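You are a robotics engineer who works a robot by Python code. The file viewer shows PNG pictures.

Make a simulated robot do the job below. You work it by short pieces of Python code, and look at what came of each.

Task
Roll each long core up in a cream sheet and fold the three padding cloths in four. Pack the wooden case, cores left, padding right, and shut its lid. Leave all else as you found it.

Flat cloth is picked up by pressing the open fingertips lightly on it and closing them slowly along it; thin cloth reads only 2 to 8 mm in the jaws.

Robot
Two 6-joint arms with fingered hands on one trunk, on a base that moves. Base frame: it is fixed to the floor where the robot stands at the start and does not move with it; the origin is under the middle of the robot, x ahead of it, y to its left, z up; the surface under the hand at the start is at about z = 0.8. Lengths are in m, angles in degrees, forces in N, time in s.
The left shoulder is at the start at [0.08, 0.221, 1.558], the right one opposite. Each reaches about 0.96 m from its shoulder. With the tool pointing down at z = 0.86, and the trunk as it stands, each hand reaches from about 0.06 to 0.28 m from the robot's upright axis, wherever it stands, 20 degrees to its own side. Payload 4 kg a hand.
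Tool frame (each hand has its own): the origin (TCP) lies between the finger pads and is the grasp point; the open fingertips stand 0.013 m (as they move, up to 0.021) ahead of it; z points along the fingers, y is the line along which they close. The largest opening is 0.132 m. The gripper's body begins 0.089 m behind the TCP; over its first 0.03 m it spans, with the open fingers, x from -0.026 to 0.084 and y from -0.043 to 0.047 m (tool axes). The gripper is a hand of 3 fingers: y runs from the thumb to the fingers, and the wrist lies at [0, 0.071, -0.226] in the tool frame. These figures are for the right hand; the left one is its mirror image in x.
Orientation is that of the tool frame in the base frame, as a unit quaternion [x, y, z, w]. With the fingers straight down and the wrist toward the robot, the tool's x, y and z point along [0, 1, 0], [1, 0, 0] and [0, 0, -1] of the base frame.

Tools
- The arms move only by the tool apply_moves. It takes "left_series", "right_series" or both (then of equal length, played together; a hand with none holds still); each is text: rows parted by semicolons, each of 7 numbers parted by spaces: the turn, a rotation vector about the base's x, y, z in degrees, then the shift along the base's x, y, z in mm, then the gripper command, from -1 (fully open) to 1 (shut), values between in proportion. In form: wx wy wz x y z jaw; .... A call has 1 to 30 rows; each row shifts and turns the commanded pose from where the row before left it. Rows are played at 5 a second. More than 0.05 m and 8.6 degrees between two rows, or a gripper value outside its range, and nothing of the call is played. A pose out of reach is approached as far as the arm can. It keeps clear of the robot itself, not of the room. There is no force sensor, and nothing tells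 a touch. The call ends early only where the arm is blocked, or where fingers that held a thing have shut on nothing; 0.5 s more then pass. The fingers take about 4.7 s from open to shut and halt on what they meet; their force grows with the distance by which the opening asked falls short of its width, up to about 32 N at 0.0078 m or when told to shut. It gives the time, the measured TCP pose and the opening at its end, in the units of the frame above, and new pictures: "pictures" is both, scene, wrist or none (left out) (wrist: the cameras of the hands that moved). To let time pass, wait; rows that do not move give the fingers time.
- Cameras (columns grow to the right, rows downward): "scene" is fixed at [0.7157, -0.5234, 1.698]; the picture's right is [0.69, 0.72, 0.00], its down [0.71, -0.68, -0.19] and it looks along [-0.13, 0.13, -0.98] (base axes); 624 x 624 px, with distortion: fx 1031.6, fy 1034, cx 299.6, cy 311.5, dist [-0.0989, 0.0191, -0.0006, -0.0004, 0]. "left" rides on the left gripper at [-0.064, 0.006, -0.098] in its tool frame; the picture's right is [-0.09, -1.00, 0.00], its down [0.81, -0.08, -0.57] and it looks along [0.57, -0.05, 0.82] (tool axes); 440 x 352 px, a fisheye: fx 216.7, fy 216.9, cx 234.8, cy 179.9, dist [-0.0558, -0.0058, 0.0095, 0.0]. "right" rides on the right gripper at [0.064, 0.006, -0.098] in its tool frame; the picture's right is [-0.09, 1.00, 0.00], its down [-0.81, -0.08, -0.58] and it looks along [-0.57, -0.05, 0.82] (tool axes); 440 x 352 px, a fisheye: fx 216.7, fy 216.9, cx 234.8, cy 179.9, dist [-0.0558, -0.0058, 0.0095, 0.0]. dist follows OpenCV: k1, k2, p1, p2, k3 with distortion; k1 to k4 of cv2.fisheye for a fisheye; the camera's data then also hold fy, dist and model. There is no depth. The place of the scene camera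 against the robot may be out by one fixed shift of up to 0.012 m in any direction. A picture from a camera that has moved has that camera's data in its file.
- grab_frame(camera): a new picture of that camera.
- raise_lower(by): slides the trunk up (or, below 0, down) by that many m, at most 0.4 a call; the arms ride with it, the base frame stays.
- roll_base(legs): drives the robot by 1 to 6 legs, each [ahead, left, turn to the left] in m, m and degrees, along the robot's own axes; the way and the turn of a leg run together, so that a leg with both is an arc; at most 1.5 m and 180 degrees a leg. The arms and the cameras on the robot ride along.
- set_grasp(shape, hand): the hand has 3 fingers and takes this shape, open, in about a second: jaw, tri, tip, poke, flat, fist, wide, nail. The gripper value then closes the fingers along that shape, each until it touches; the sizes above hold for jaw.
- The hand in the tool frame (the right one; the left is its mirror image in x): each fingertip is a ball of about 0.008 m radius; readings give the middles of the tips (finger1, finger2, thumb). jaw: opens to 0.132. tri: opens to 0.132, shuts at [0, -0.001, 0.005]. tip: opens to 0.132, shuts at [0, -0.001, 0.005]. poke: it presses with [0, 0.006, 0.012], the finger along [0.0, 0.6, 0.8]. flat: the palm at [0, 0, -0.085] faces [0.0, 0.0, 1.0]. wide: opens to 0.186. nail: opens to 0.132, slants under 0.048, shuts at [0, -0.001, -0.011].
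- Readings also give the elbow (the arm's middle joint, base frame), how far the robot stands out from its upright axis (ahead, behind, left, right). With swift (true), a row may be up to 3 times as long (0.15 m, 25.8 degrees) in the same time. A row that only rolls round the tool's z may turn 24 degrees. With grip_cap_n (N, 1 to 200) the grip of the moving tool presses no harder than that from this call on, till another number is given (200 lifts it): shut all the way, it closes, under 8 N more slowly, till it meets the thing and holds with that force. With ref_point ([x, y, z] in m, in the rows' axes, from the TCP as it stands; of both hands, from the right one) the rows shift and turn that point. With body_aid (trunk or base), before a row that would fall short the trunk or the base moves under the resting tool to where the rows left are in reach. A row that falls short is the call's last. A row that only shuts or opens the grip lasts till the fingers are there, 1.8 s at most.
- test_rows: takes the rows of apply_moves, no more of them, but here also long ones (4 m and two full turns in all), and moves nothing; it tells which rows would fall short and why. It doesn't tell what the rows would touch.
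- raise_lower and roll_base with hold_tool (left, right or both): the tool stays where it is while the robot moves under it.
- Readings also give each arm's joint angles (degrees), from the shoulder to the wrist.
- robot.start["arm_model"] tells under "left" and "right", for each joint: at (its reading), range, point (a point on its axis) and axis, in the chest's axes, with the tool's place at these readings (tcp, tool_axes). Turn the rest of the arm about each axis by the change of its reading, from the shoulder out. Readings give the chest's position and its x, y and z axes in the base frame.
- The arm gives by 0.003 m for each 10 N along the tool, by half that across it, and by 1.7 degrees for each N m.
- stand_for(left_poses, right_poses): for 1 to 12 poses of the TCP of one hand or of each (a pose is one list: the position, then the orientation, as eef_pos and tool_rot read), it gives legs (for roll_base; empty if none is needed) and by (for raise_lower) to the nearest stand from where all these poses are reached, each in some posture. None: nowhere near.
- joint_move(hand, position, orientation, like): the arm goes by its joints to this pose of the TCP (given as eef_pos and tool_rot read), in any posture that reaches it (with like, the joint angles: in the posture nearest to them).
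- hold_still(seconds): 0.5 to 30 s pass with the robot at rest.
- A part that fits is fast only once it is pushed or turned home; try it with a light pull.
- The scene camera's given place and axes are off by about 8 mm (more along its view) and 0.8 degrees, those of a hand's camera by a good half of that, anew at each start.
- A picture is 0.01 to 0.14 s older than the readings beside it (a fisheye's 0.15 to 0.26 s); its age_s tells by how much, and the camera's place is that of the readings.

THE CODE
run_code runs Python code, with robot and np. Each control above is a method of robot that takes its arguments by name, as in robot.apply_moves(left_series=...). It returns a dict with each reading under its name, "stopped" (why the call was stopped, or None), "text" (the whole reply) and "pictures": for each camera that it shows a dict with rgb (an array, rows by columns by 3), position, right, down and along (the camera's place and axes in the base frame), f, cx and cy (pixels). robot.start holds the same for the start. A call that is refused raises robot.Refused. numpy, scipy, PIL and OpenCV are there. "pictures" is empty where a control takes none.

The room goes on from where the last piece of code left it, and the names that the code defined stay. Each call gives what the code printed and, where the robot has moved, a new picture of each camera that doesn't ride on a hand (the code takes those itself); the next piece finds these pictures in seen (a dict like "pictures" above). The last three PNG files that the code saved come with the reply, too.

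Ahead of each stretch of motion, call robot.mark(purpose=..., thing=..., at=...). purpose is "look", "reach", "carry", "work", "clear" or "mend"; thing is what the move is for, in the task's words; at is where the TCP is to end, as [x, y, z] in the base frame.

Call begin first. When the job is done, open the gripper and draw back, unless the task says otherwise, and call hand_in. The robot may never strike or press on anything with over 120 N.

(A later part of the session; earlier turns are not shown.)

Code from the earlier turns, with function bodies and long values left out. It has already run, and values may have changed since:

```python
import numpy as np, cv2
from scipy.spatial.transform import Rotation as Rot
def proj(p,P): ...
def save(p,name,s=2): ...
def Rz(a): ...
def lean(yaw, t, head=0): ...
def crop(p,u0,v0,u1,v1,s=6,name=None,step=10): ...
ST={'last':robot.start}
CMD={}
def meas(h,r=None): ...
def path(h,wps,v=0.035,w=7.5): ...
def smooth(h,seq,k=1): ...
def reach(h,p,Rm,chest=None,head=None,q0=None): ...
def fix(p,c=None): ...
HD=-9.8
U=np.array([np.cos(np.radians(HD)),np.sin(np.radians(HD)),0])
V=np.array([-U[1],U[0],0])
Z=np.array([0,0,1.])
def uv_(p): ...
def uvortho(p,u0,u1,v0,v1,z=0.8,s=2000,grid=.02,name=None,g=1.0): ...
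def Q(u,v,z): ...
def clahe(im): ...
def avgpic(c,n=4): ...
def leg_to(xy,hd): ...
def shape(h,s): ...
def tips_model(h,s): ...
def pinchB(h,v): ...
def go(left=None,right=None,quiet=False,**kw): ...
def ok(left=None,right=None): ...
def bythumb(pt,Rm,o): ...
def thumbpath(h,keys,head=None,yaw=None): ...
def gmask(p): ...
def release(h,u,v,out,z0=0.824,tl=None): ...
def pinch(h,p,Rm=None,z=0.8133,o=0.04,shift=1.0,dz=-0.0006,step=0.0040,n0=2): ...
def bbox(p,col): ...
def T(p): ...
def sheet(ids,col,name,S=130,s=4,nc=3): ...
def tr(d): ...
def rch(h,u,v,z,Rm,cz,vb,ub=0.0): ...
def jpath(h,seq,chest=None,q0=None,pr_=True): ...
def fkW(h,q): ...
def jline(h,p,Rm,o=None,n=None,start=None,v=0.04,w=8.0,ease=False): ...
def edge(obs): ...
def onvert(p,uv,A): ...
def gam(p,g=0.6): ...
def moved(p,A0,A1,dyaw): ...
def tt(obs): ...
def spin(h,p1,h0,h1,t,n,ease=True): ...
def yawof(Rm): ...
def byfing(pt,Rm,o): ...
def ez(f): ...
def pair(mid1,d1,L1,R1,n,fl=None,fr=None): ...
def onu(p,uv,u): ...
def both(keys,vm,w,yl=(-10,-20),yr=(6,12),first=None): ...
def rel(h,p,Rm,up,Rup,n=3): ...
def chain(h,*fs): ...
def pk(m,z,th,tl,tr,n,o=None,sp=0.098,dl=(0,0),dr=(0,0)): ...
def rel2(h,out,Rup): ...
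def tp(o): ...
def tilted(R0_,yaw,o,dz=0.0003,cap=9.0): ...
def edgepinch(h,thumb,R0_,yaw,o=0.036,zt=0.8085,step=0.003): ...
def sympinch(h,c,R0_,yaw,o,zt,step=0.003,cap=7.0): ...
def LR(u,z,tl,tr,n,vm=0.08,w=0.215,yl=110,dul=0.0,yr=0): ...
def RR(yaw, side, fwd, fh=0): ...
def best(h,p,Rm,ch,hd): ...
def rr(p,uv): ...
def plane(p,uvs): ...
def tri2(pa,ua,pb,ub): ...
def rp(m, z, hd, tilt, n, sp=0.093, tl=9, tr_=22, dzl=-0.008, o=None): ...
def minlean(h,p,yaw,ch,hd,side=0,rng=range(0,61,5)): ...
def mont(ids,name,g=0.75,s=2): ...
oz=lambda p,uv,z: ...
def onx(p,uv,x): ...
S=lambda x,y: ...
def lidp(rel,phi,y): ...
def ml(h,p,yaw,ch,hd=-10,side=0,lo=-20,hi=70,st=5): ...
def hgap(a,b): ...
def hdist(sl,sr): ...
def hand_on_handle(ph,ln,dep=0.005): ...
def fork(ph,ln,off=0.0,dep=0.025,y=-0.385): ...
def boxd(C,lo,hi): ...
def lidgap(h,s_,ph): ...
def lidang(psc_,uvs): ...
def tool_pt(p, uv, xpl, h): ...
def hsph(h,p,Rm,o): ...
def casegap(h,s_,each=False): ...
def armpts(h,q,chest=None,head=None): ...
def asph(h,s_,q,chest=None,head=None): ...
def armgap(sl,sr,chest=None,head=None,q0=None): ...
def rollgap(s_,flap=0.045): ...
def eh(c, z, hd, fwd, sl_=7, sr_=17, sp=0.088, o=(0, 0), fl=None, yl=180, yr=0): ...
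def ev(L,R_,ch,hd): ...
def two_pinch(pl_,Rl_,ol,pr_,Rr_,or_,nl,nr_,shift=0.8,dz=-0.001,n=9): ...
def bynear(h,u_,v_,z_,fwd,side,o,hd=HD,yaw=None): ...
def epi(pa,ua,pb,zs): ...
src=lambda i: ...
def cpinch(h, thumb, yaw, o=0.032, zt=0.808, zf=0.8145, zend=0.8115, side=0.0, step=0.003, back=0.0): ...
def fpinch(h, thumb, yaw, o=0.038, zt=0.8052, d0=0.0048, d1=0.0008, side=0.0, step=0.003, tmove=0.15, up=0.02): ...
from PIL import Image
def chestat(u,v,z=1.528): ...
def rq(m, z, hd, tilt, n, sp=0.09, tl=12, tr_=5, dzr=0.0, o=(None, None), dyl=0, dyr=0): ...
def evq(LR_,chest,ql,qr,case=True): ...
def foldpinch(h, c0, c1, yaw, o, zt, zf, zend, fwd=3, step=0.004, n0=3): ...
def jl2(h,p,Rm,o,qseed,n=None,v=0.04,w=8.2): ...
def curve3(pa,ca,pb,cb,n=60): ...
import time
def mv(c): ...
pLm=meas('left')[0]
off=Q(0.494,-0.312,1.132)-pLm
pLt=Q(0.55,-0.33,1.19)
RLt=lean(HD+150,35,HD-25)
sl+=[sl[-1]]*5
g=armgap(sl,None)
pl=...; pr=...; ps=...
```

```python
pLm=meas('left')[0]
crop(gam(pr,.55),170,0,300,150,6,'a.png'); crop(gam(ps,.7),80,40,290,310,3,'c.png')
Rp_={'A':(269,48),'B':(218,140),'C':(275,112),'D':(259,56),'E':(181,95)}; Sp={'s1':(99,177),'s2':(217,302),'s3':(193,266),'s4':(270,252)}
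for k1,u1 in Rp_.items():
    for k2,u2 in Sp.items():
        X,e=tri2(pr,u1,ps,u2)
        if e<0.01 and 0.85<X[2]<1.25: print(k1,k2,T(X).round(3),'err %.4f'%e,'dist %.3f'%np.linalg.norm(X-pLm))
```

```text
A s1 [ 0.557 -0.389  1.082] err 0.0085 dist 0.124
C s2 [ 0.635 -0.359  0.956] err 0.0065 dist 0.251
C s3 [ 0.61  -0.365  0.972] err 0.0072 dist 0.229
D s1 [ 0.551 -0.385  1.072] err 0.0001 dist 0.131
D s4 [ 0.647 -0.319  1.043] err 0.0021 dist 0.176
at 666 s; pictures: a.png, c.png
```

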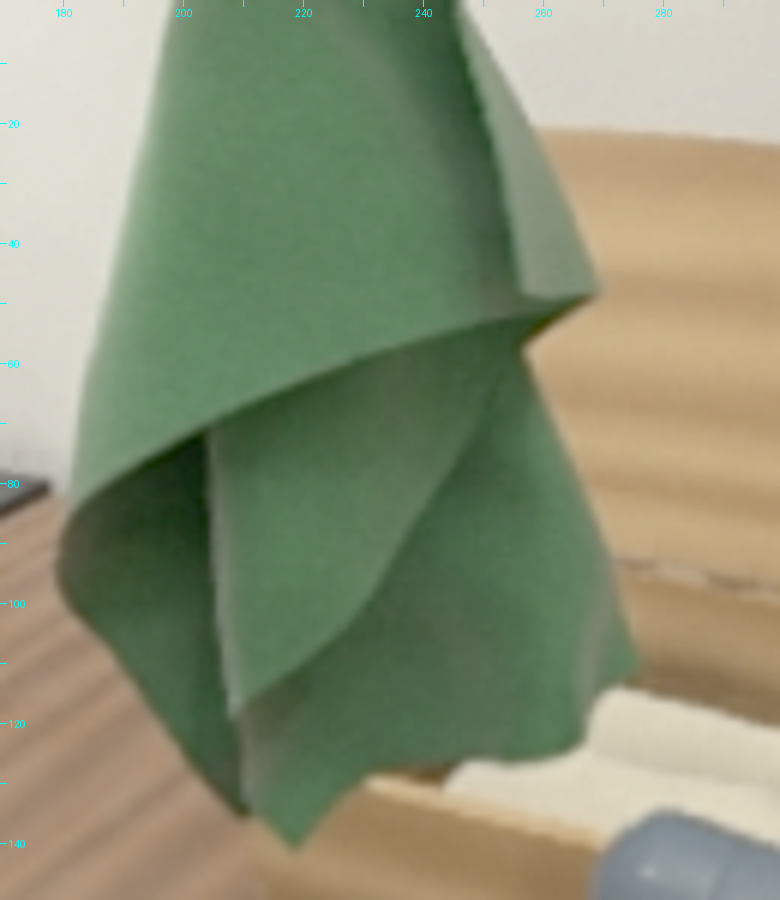

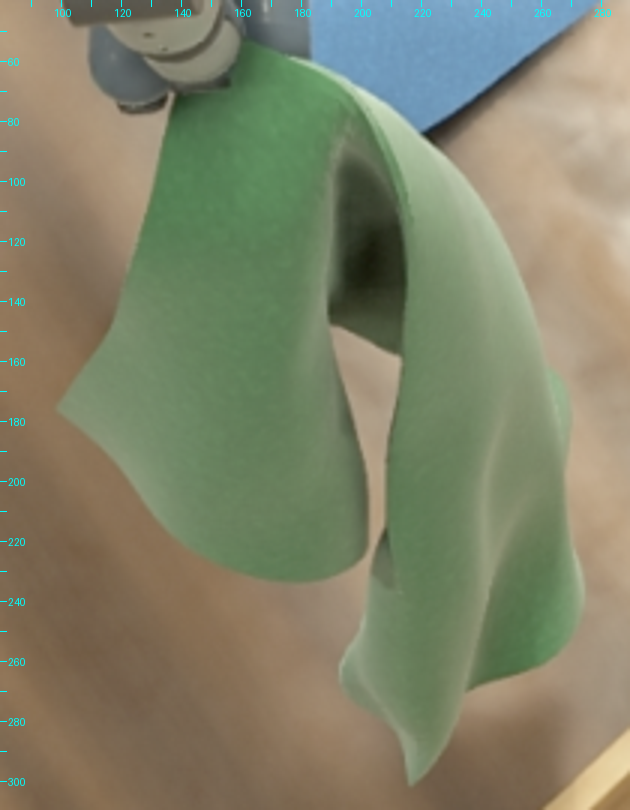

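```python
X,e=tri2(pr,(257,49),ps,(99,177)); print(T(X).round(4),e,np.linalg.norm(X-pLm))
Eb=curve3(ps,[(108,183),(118,193),(130,210),(145,224),(165,231)],pr,[(257,49),(263,49),(269,48),(265,52)],20)
Eu=curve3(ps,[(108,162),(117,147),(124,122),(131,98)],pr,[(257,49),(254,33),(250,17),(246,1)],20)
print(T(fix(pr)['position']))
```

```text
[ 0.5531 -0.3836  1.0794] 0.003026401428835708 0.12372954329122496
[108. 183.] [261.  49.] [ 0.56  -0.382  1.078] 0.0
[118. 193.] [264.  49.] [ 0.569 -0.38   1.077] 0.0001
[130. 210.] [269.  48.] [ 0.581 -0.379  1.075] 0.0012
[145. 224.] [269.  48.] [ 0.593 -0.375  1.072] 0.0048
[165. 231.] [269.  48.] [ 0.603 -0.367  1.07 ] 0.0031
[108. 162.] [253.  29.] [ 0.558 -0.376  1.101] 0.0001
[117. 147.] [247.   7.] [ 0.563 -0.367  1.128] 0.0001
[124. 122.] [246.   2.] [ 0.56  -0.361  1.135] 0.0126
[131.  98.] [246.   2.] [ 0.556 -0.356  1.138] 0.0269
[ 0.37084898 -0.5062347   1.12684161]
at 666 s; pictures: none, as the robot has not moved
```

```python
Mb=np.array([U,V,Z]).T
def frame(zv,yv):
    zv=np.array(zv,float); zv/=np.linalg.norm(zv); yv=np.array(yv,float); yv-=zv*(yv@zv); yv/=np.linalg.norm(yv); return np.array([np.cross(yv,zv),yv,zv]).T
RG=frame(Mb@[0.95,0.22,-0.2],Mb@[0.2,-0.94,0.24]); e1=Mb@[0.98,0.17,-0.13]; e2=Mb@[0.19,0.32,0.93]
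G=X+0.017*e1+0.019*e2-0.004*RG[:,2]
sr=smooth('right',path('right',[(G-0.10*RG[:,2]-0.015*Z,Rot.from_matrix([CMD['right'][1],RG]).mean().as_matrix(),0.034,4),(G-0.052*RG[:,2],RG,0.032,5)]),1)
_=jpath('right',sr[::2]+[(G,RG,0)]); g=armgap(None,sr+[(G,RG,0.03)]); print(g)
if ok(None,sr) and min(g)>0.015:
    robot.mark(purpose='reach',thing='corner of the green padding cloth',at=G.tolist())
    r=go(None,sr); PRa=pr
    pr=avgpic('right',4); save(gam(pr,.6),'r.png'); print(proj(fix(pr),X))
```

```text
[ 0.437 -0.437  1.059] [5, -24, 0, 110, 80, -81, 4] 0.000
[ 0.462 -0.411  1.087] [-7, -23, 0, 115, 75, -65, 12] 0.000
[ 0.483 -0.396  1.102] [-14, -22, 0, 117, 68, -54, 20] 0.000
[ 0.502 -0.391  1.104] [-19, -20, 0, 117, 60, -46, 26] 0.000
[ 0.52  -0.387  1.106] [-23, -18, 0, 115, 50, -39, 34] 0.000
[ 0.57  -0.376  1.096] [-21, -10, 0, 107, 52, -40, 32] 0.000
[0.163 0.141 0.119 0.101 0.091 0.086 0.081 0.076 0.072 0.04 ]
9 rows: every row is in reach
right fingertips at the last pose, as now bent (base frame): [[0.459, -0.493, 1.123], [0.454, -0.498, 1.1], [0.45, -0.444, 1.099]]
t 668.8 stopped None base [-0.0633, -0.3818, -9.8] chest z 1.5282
left [ 0.4863 -0.4176  1.1903] err mm [0.5 1.2 0.3] ang 0.3 open 0.0044 q [-14, -4, 0, 132, 16, -55, 164]
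right [ 0.4489 -0.4705  1.1064] err mm [ 2.4 -0.6  0.3] ang 0.3 open 0.0314 q [-24, -18, 0, 116, 49, -39, 35]
[235.20664406 170.18802776]
at 669 s; pictures: scene, r.png
```

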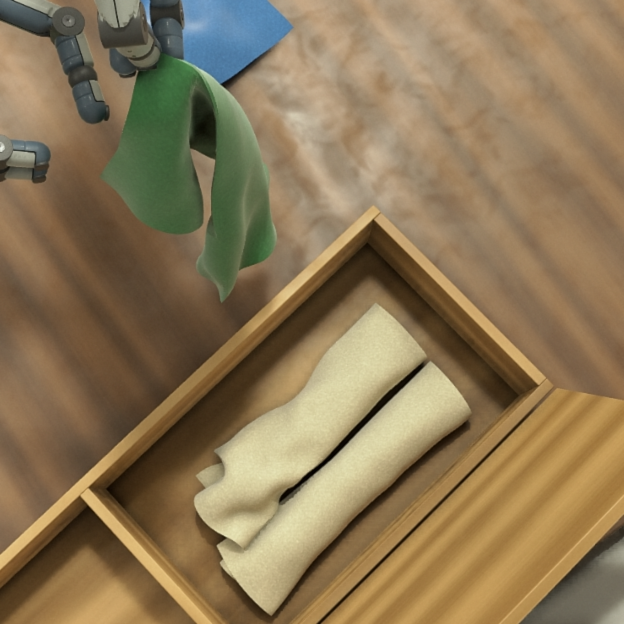

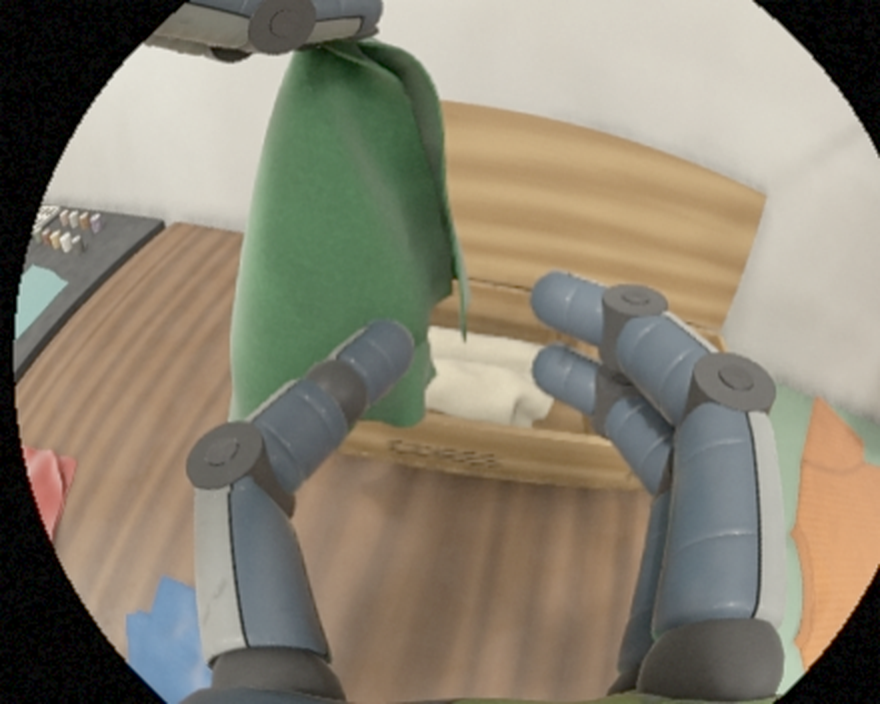

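```python
G2=G-0.002*RG[:,1]
sr=path('right',[(G2,RG,0.024,4),(None,None,0.0,6),(None,None,None,2)])
if ok(None,sr):
    r=go(None,sr); pr=avgpic('right',4); save(gam(pr,.6),'r.png'); print(ST['last']['right_fingertips'])
```

```text
12 rows: every row is in reach
right fingertips at the last pose, as now bent (base frame): [[0.509, -0.486, 1.112], [0.505, -0.492, 1.089], [0.501, -0.441, 1.089]]
t 672.3 stopped None base [-0.0633, -0.3818, -9.8] chest z 1.5282
left [ 0.4859 -0.4178  1.1898] err mm [ 0.1  1.  -0.2] ang 0.3 open 0.0044 q [-14, -4, 0, 132, 16, -55, 164]
right [ 0.4995 -0.4657  1.0955] err mm [ 2.4 -0.6  0.3] ang 0.3 open 0.0035 q [-22, -11, 0, 108, 51, -40, 33]
[[0.0129, 0.0049, 0.0016], [-0.0116, 0.0039, 0.0014], [-0.0001, -0.002, 0.0008]]
at 674 s; pictures: scene, r.png
```

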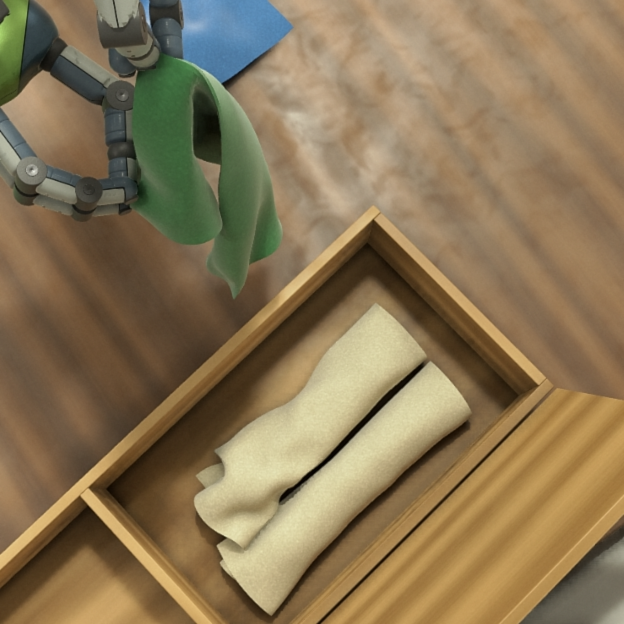

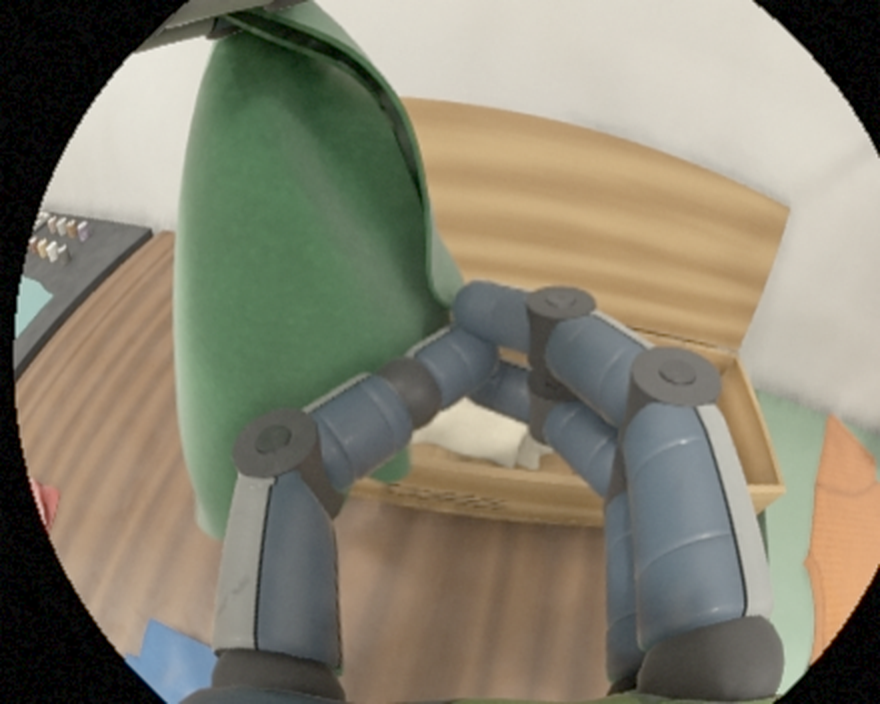

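```python
pr=avgpic('right',8); crop(gam(pr,.5),160,60,290,220,6,'a.png'); ps=avgpic('scene',4); crop(gam(ps,.7),70,120,230,260,6,'c.png')
print(proj(fix(ps),meas('right')[0]),proj(fix(ps),meas('left')[0]))
```

```text
[127.2959856 183.8710971] [148.94928405  51.52927978]
at 674 s; pictures: a.png, c.png
```

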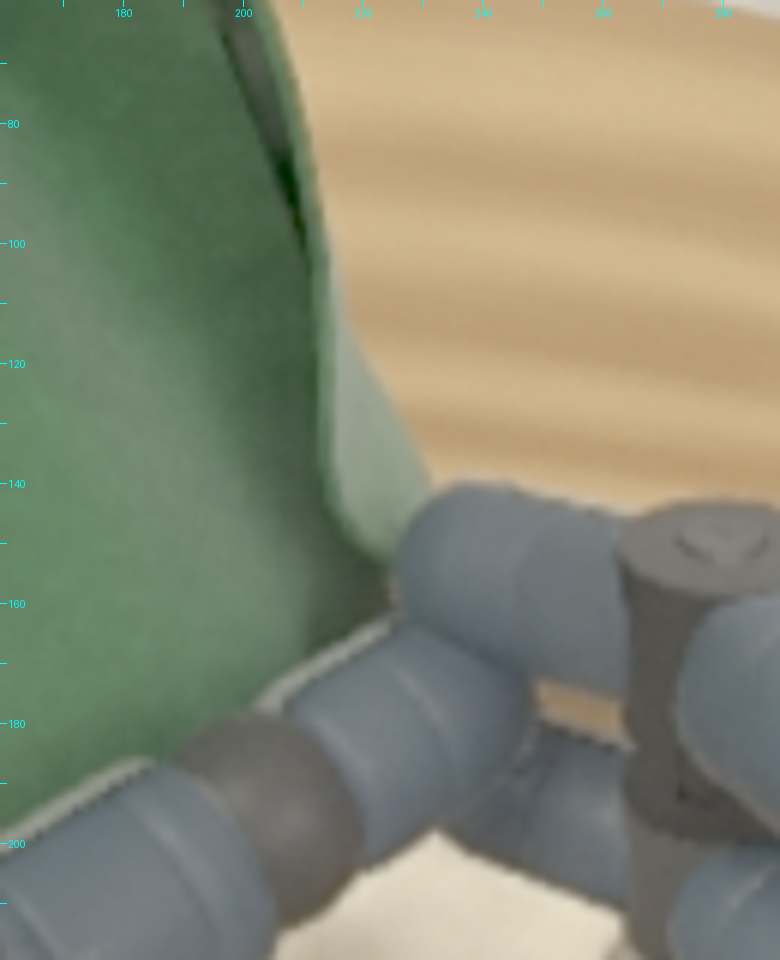

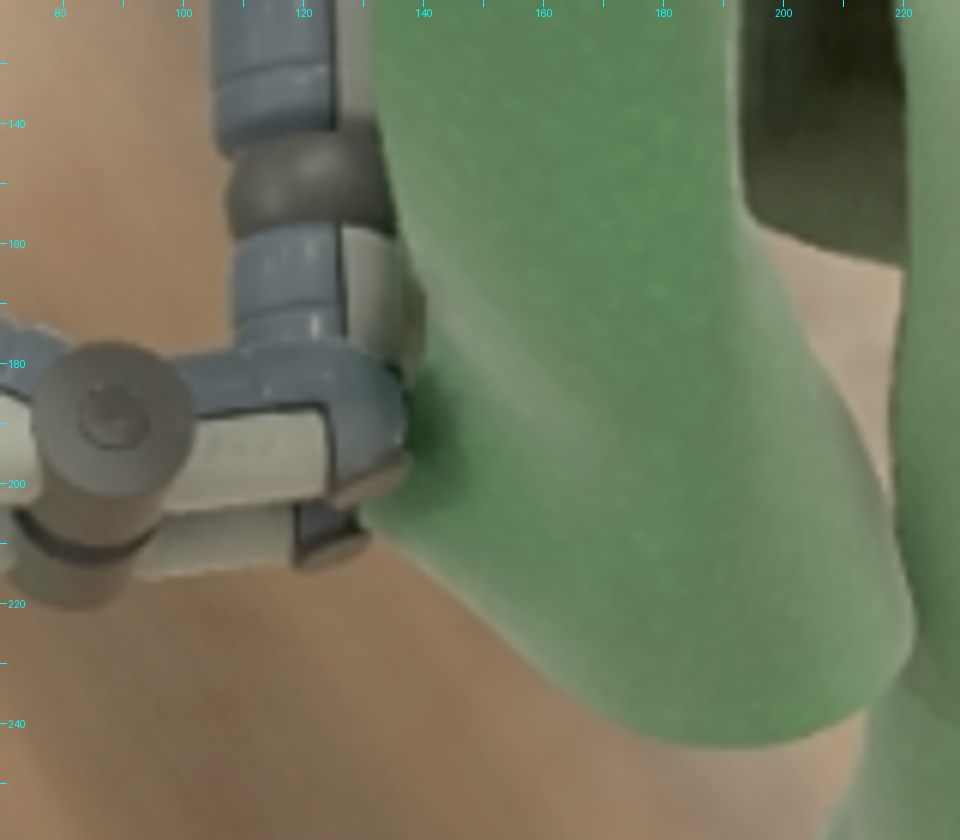

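```python
p0,R0c,_=CMD['right']
sr=smooth('right',path('right',[(p0-0.025*U-0.05*V+0.03*Z,Rz(8)@R0c,0.0,5)]),1)
print(np.linalg.norm(sr[-1][0]-CMD['left'][0]),np.linalg.norm(p0-CMD['left'][0]),armgap(None,sr))
if ok(None,sr):
    robot.mark(purpose='mend',thing='green padding cloth',at=sr[-1][0].tolist())
    r=go(None,sr); pr=avgpic('right',4); save(gam(pr,.6),'r.png'); print(ST['last']['right_fingertips'])
```

```text
0.11406656843162394 0.10612697997333778 [0.051 0.064 0.068 0.071 0.076]
5 rows: every row is in reach
right fingertips at the last pose, as now bent (base frame): [[0.472, -0.51, 1.137], [0.468, -0.516, 1.114], [0.466, -0.509, 1.125]]
t 675.4 stopped None base [-0.0633, -0.3818, -9.8] chest z 1.5282
left [ 0.4859 -0.4179  1.1897] err mm [ 0.1  0.9 -0.3] ang 0.3 open 0.0044 q [-14, -4, 0, 132, 16, -55, 164]
right [ 0.4668 -0.5109  1.1258] err mm [ 2.8 -0.8  0.6] ang 0.5 open 0.0012 q [-8, -14, 0, 116, 62, -60, 22]
[[0.0121, 0.0036, 0.0035], [-0.0115, 0.0044, 0.0032], [0.0, -0.0024, 0.0011]]
at 677 s; pictures: scene, r.png
```

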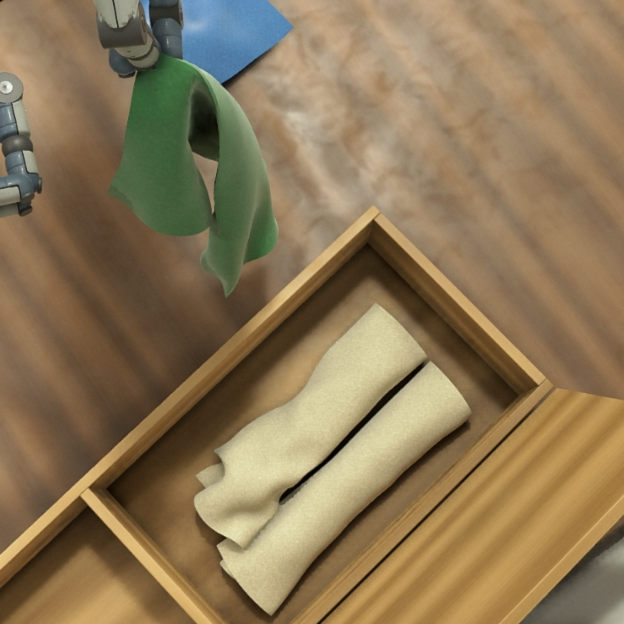

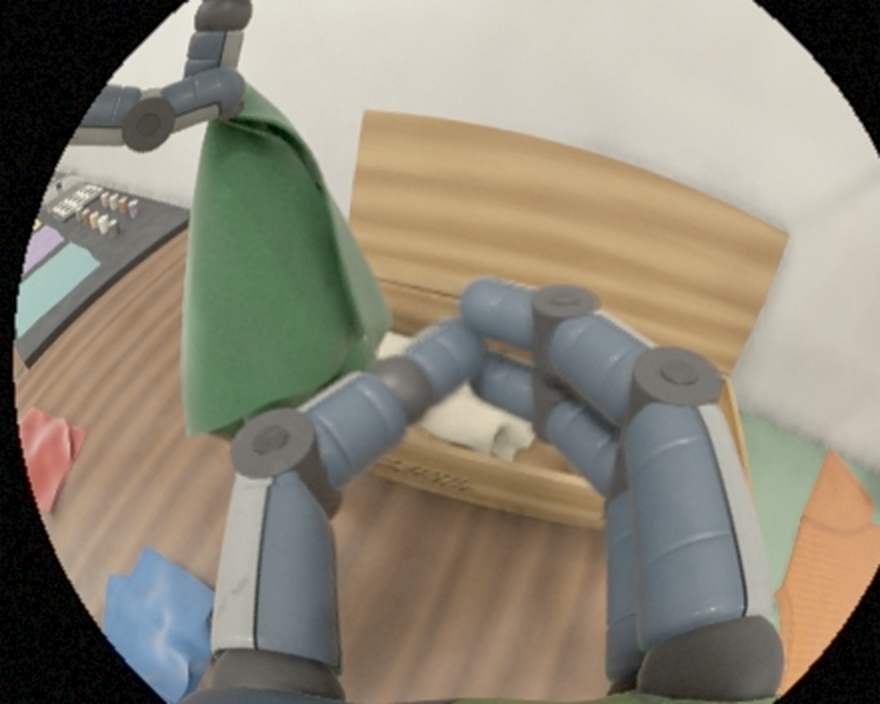

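```python
ps=avgpic('scene',4); pr=avgpic('right',6); crop(gam(pr,.5),130,100,230,220,8,'a.png'); crop(gam(ps,.7),90,120,250,260,6,'c.png')
```

```text
at 677 s; pictures: a.png, c.png
```

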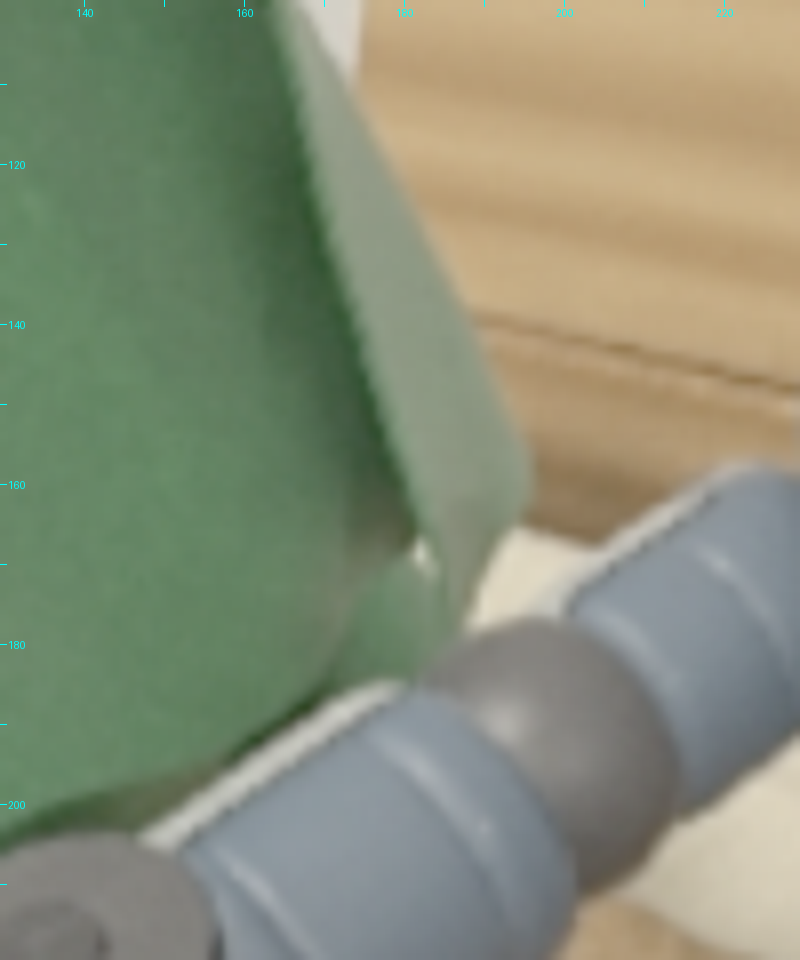

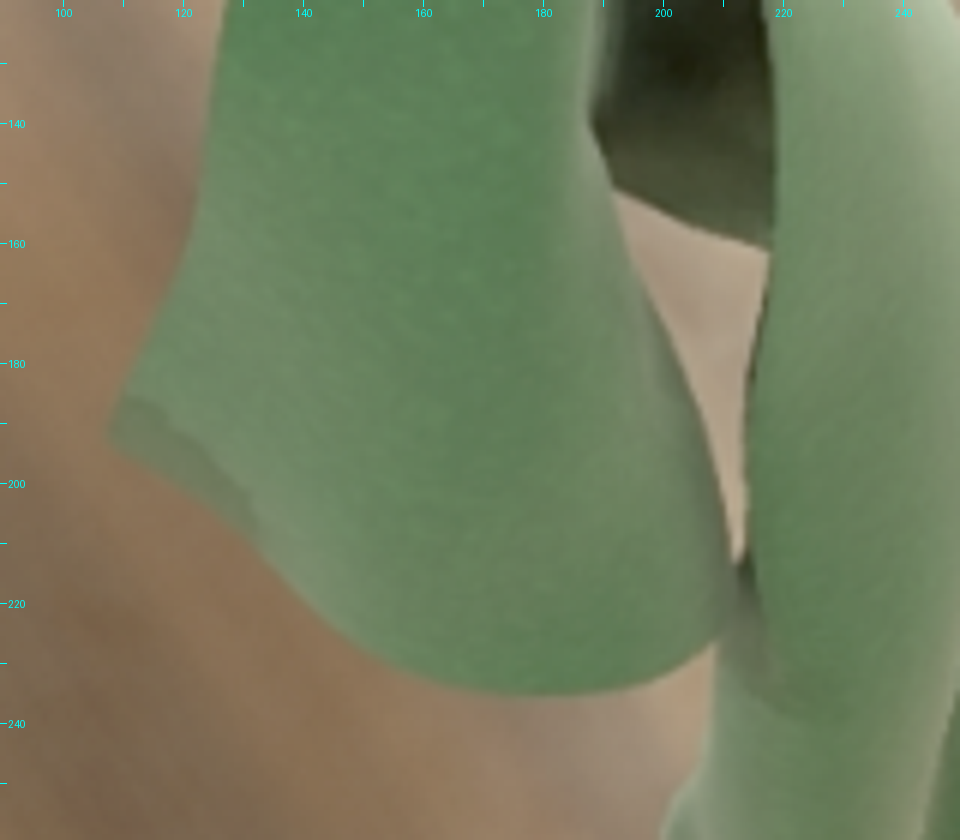

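```python
X,e=tri2(pr,(185,181),ps,(107,192)); print(T(X).round(4),e)
El=curve3(PRa,[(250,53),(240,56),(228,60),(215,65),(200,73),(185,82)],pr,[(182,165),(173,176),(168,187),(150,198),(130,203),(110,212),(94,216)],25)
print([T(meas('right')[0]+meas('right')[1]@np.array(t)).round(3) for t in [(0,0,0)]])
```

```text
[ 0.5646 -0.3833  1.0811] 0.005594064698388921
[250.  53.] [170. 183.] [ 0.564 -0.365  1.071] 0.0
[240.  56.] [158. 193.] [ 0.549 -0.362  1.07 ] 0.0001
[228.  60.] [144. 200.] [ 0.539 -0.354  1.067] 0.0001
[215.  65.] [128. 204.] [ 0.531 -0.342  1.063] 0.0003
[200.  73.] [113. 211.] [ 0.52  -0.328  1.055] 0.0002
[185.  82.] [ 98. 215.] [ 0.511 -0.31   1.046] 0.0001
[array([ 0.547, -0.424,  1.126])]
at 677 s; pictures: none, as the robot has not moved
```

```python
RG=frame(Mb@[0.70,0.70,-0.10],Mb@[0.68,-0.68,0.2])
th=Q(0.580,-0.3665,1.096); o_=0.027
G=bythumb(th,RG,o_); ap=Mb@[1,0.0,0]
p0,R0c,_=CMD['right']
sr=smooth('right',path('right',[(G-0.05*ap-0.008*V,RG,o_,6),(G-0.032*ap,None,None,2)]),1)
_=jpath('right',sr[::3]+[(G,RG,0)]); g=armgap(None,sr+[(G,RG,0.03)]); print(g)
if ok(None,sr) and min(g)>0.015:
    robot.mark(purpose='reach',thing='corner of the green padding cloth',at=G.tolist())
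    r=go(None,sr); PRb=pr; time.sleep(1)
    pr=avgpic('right',4); crop(gam(pr,.5),150,70,310,230,6,'a.png'); print(proj(fix(pr),X)); ps=avgpic('scene',3); crop(gam(ps,.7),20,100,220,280,5,'c.png')
```

```text
[ 0.544 -0.418  1.121] [-6, -13, 0, 113, 66, -65, 17] 0.000
[ 0.543 -0.403  1.109] [-3, -8, 0, 105, 74, -77, 6] 0.000
[ 0.552 -0.388  1.101] [-2, -3, 0, 97, 78, -84, 0] 0.000
[ 0.593 -0.384  1.101] [-2, 3, 0, 90, 78, -84, -1] 0.000
[0.075 0.075 0.074 0.074 0.075 0.076 0.074 0.073 0.075]
8 rows: every row is in reach
right fingertips at the last pose, as now bent (base frame): [[0.495, -0.473, 1.114], [0.496, -0.478, 1.09], [0.488, -0.471, 1.101]]
t 679.1 stopped None base [-0.0633, -0.3818, -9.8] chest z 1.5282
left [ 0.4859 -0.4179  1.1897] err mm [ 0.1  0.9 -0.3] ang 0.3 open 0.0044 q [-14, -4, 0, 132, 16, -55, 164]
right [ 0.49   -0.4747  1.1015] err mm [ 2.8 -0.6  0.7] ang 0.3 open 0.0271 q [-3, -2, 0, 96, 78, -83, 0]
[230.97613694 199.33890924]
at 679 s; pictures: scene, a.png, c.png
```

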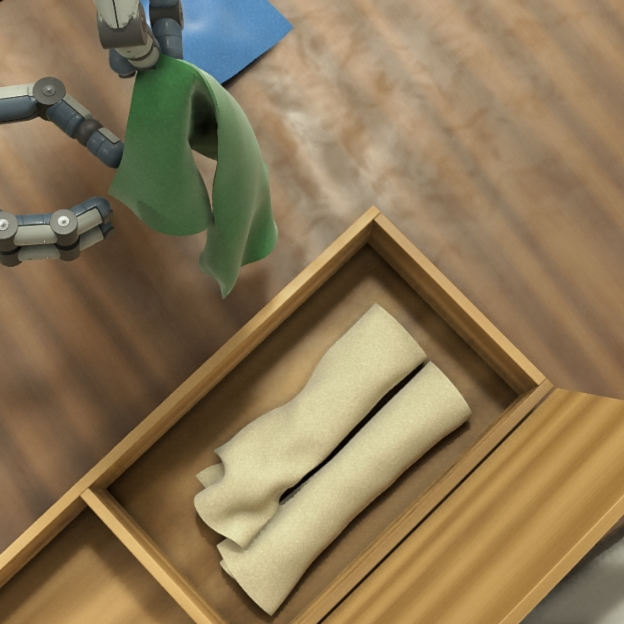

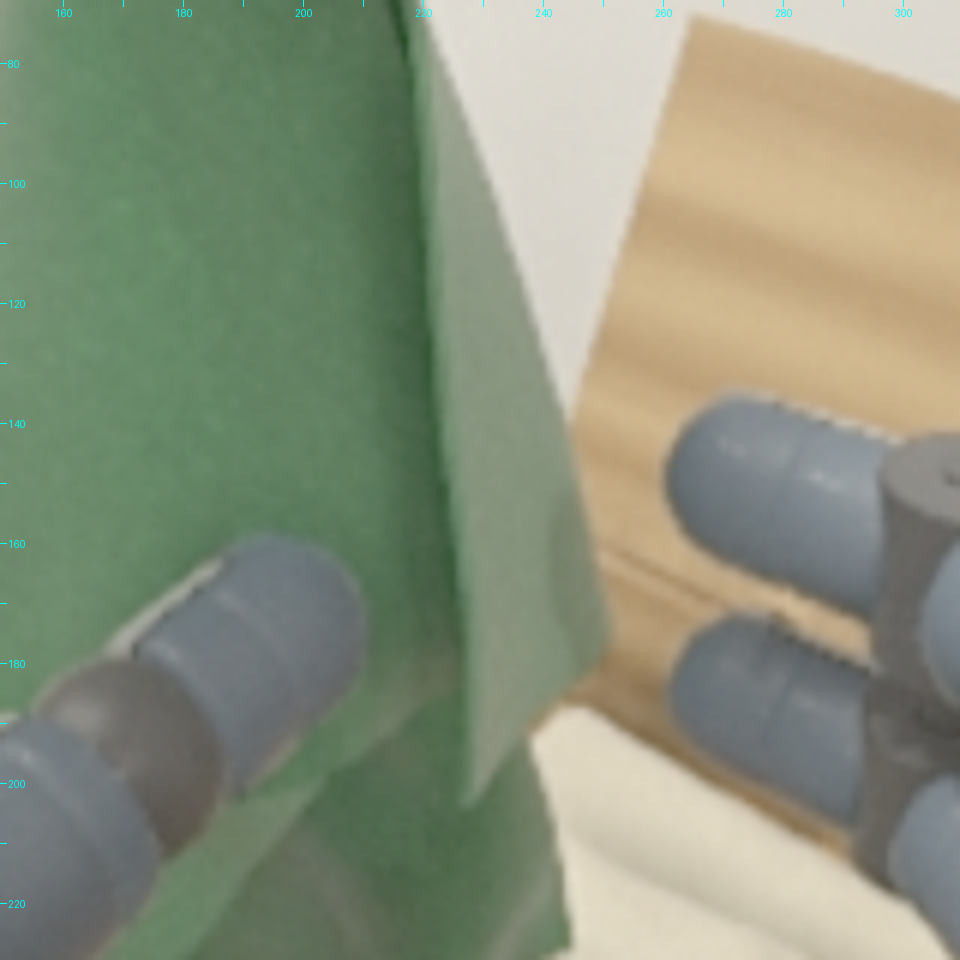

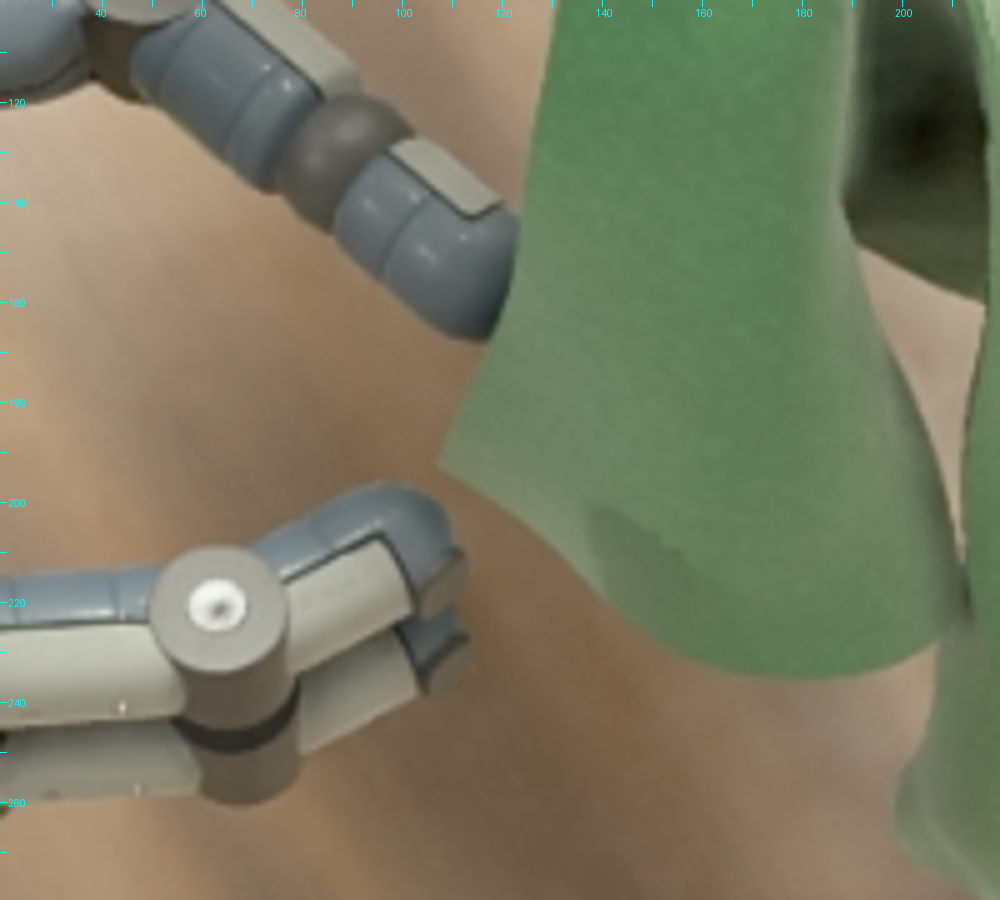

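```python
X,e=tri2(pr,(227,204),ps,(107,192)); print(T(X).round(4),e); X2,e=tri2(pr,(227,204),PRb,(185,181)); print(T(X2).round(4),e)
G=bythumb(Q(0.578,-0.372,1.094),RG,o_)
sr=path('right',[(G,RG,o_,4),(None,None,None,1)])
if ok(None,sr):
    r=go(None,sr); time.sleep(0.5)
    pr=avgpic('right',4); crop(gam(pr,.5),150,70,310,230,6,'a.png'); ps=avgpic('scene',3); crop(gam(ps,.7),40,100,240,280,5,'c.png')
```

```text
[ 0.5634 -0.384   1.0777] 0.004381850497802702
[ 0.5657 -0.3793  1.0759] 0.003541359455321759
5 rows: every row is in reach
right fingertips at the last pose, as now bent (base frame): [[0.535, -0.497, 1.115], [0.536, -0.502, 1.092], [0.508, -0.465, 1.095]]
t 680.3 stopped None base [-0.0633, -0.3818, -9.8] chest z 1.5282
left [ 0.4861 -0.418   1.1897] err mm [ 0.3  0.8 -0.3] ang 0.3 open 0.0044 q [-15, -4, 0, 132, 16, -55, 164]
right [ 0.5186 -0.4852  1.0989] err mm [ 2.8 -0.6  0.1] ang 0.3 open 0.0271 q [-2, 3, 0, 91, 78, -84, -1]
at 680 s; pictures: scene, a.png, c.png
```

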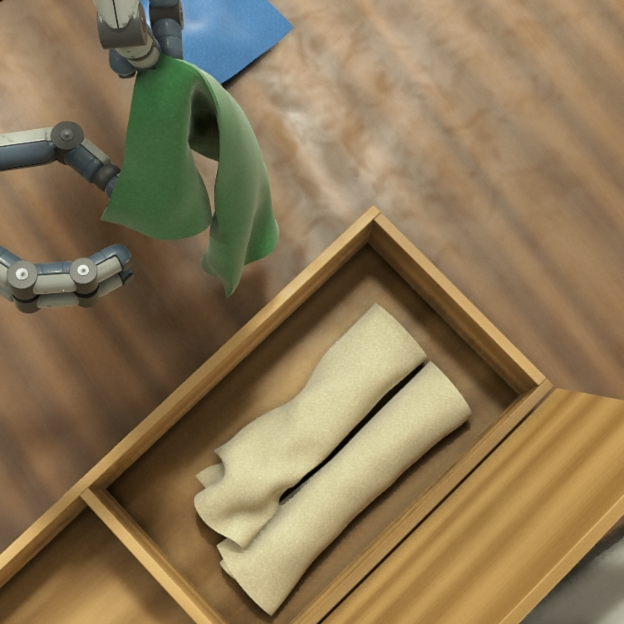

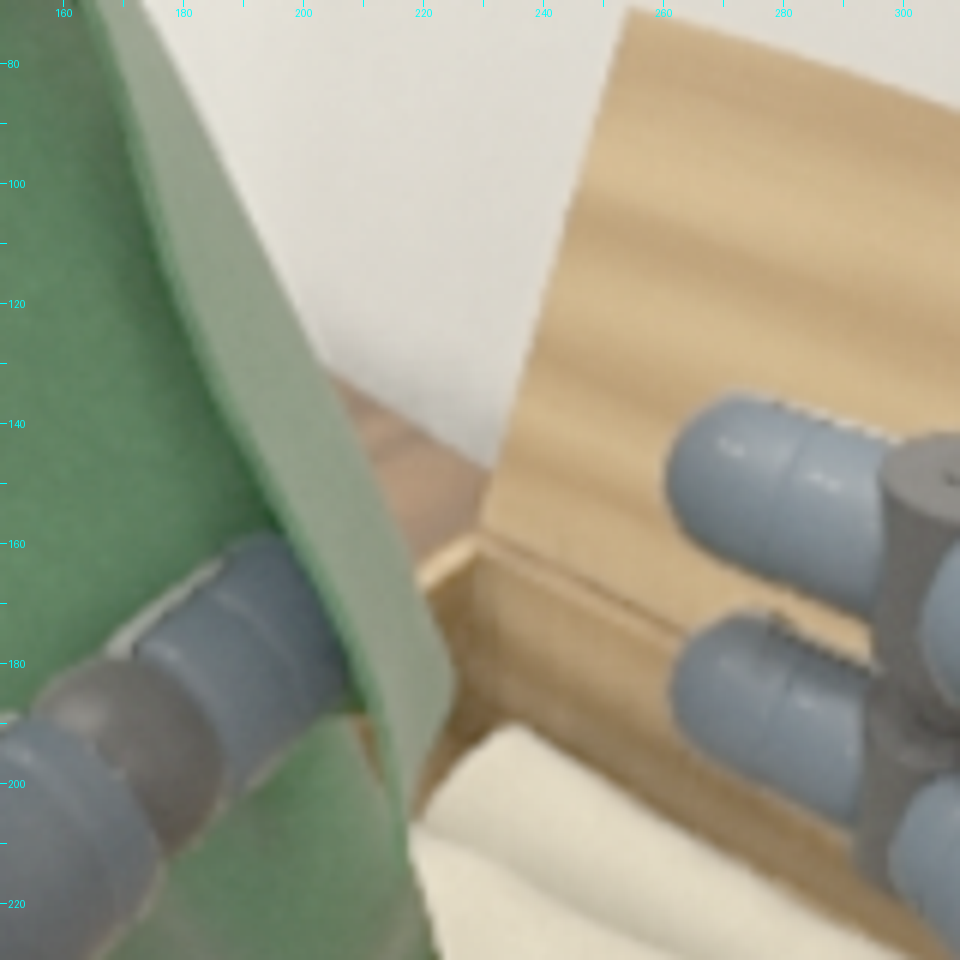

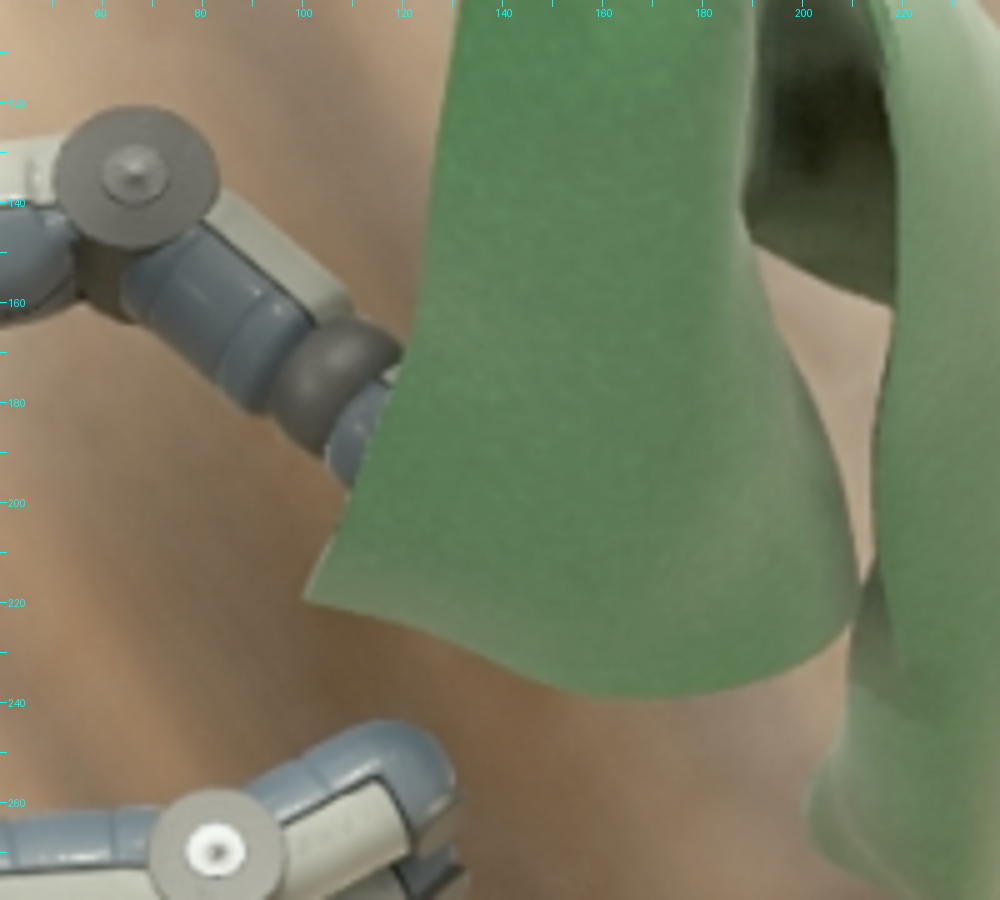

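```python
p0=CMD['right'][0]
pE=p0-0.0125*RG[:,1]+0.003*RG[:,2]
sr=path('right',[(pE,RG,0.0,7),(None,None,None,2),(pE-0.025*RG[:,2]-0.03*V+0.02*Z,None,None,4)])
if ok(None,sr):
    r=go(None,sr)
    pr=avgpic('right',4); save(gam(pr,.6),'r.png'); print(ST['last']['right_fingertips'])
```

```text
13 rows: every row is in reach
right fingertips at the last pose, as now bent (base frame): [[0.505, -0.53, 1.135], [0.505, -0.535, 1.111], [0.478, -0.498, 1.114]]
t 683.4 stopped None base [-0.0633, -0.3818, -9.8] chest z 1.5282
left [ 0.4851 -0.4202  1.188 ] err mm [-0.7 -1.4 -2. ] ang 0.3 open 0.0041 q [-15, -4, 0, 132, 17, -54, 164]
right [ 0.4882 -0.5163  1.1208] err mm [2.7 0.6 2.3] ang 0.3 open 0.0 q [4, -1, 0, 98, 78, -90, 2]
[[0.0119, 0.0046, 0.0058], [-0.0118, 0.0038, 0.0061], [-0.0001, -0.0063, 0.005]]
at 686 s; pictures: scene, r.png
```

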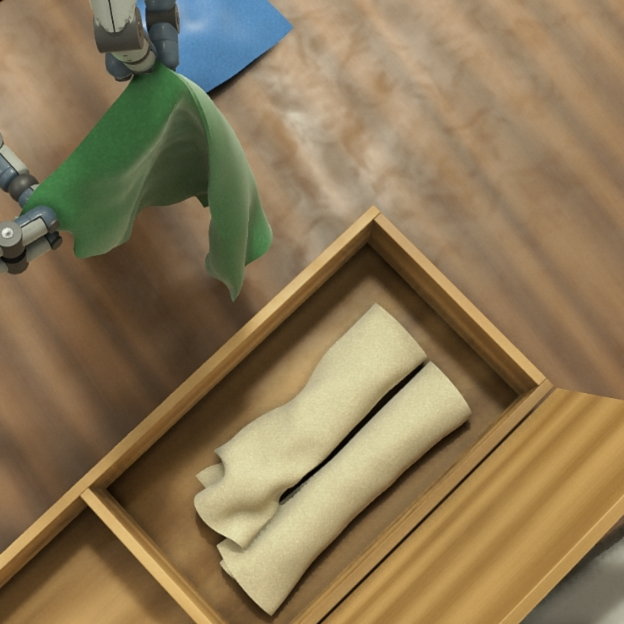

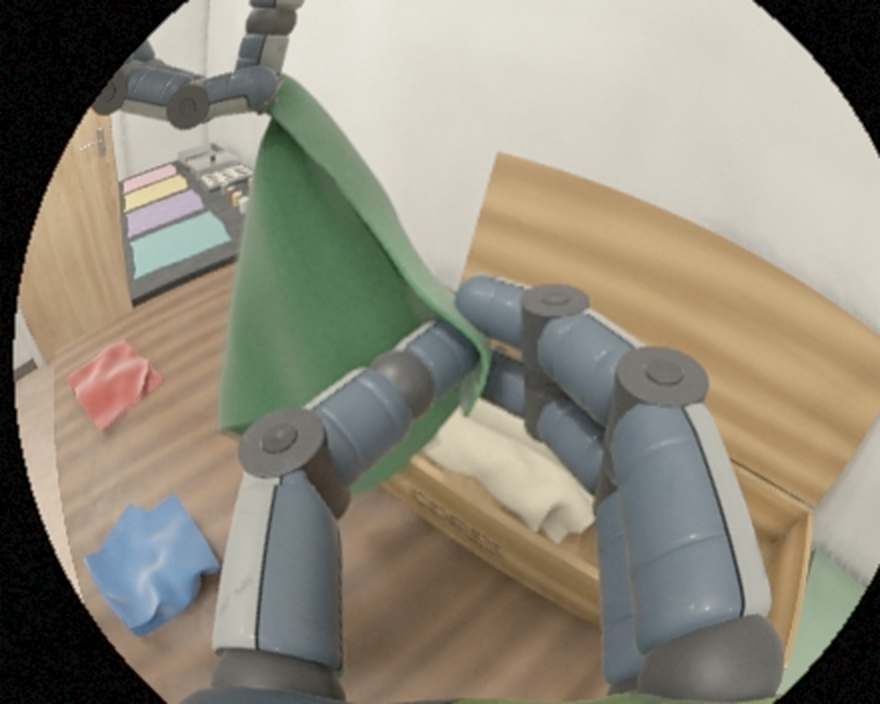

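```python
pL,RLc,_=CMD['left']; p0,R0c,_=CMD['right']
RLv=lean(HD+48,78,HD-42); pLv=Q(0.42,-0.305,1.05)
RRt=lean(HD+35-90,76,HD+35); pRt=Q(0.545,-0.43,1.255)
sl=chain('left',lambda:path('left',[(pL-0.004*V,None,0.026,5),(pL+0.05*V-0.02*U+0.01*Z,Rz(-8)@RLc,None,3)]),lambda:jl2('left',pLv,RLv,0.03,[10,-23,0,107,81,-90,1]))
sl=sl[:4]+smooth('left',sl,1)[4:]
sr=path('right',[(p0+0.004*V,None,0.0,2),(None,None,None,6),(pRt,RRt,None,12)]); sr=sr[:6]+smooth('right',sr,2)[6:]
print(len(sl)); _=jpath('left',sl[4::3]); _=jpath('right',sr[-1:]); g=armgap(sl,sr); print(g)
if ok(sl,sr) and min(g)>0.02:
    robot.mark(purpose='mend',thing='green padding cloth',at=pRt.tolist())
    r=go(sl,sr); time.sleep(2)
    pr=avgpic('right',4); pl=avgpic('left',4); ps=avgpic('scene',3)
    Image.fromarray(np.hstack([gam(pl,0.7)['rgb'],gam(pr,0.7)['rgb']])).resize((1760,704),Image.LANCZOS).save('b.png')
```

```text
23
[ 0.548 -0.329  1.191] [-15, -3, 0, 131, 16, -55, 164] 0.000
[ 0.531 -0.282  1.193] [-2, -5, 0, 134, 38, -63, 147] 0.000
[ 0.518 -0.256  1.133] [2, -8, 0, 129, 46, -71, 119] 0.000
[ 0.504 -0.249  1.083] [5, -11, 0, 123, 55, -77, 90] 0.000
[ 0.485 -0.26   1.05 ] [8, -15, 0, 118, 63, -84, 60] 0.000
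[ 0.457 -0.283  1.039] [12, -19, 0, 112, 71, -90, 31] 0.000
[ 0.42  -0.305  1.05 ] [15, -22, 0, 107, 80, -97, 1] 0.000
[ 0.545 -0.43   1.255] [1, -3, 0, 126, 74, -85, 44] 0.000
[0.086 0.084 0.084 0.083 0.087 0.101 0.119 0.129 0.125 0.122 0.119 0.119
 0.122 0.131 0.144 0.159 0.175 0.182 0.189 0.198 0.205 0.215 0.227]
23 rows: every row is in reach
left fingertips at the last pose, as now bent (base frame): [[0.371, -0.373, 1.061], [0.362, -0.37, 1.038], [0.36, -0.369, 1.051]]
right fingertips at the last pose, as now bent (base frame): [[0.476, -0.517, 1.266], [0.47, -0.52, 1.243], [0.468, -0.51, 1.255]]
t 693.3 stopped None base [-0.0633, -0.3818, -9.8] chest z 1.5282
left [ 0.3618 -0.3709  1.0504] err mm [-0.2  1.1  0.4] ang 0.2 open 0.028 q [16, -23, 0, 108, 80, -98, 1]
right [ 0.4659 -0.5176  1.2557] err mm [ 2.  -1.1  0.7] ang 0.4 open 0.0 q [1, -3, 0, 127, 74, -85, 45]
at 695 s; pictures: scene, b.png
```

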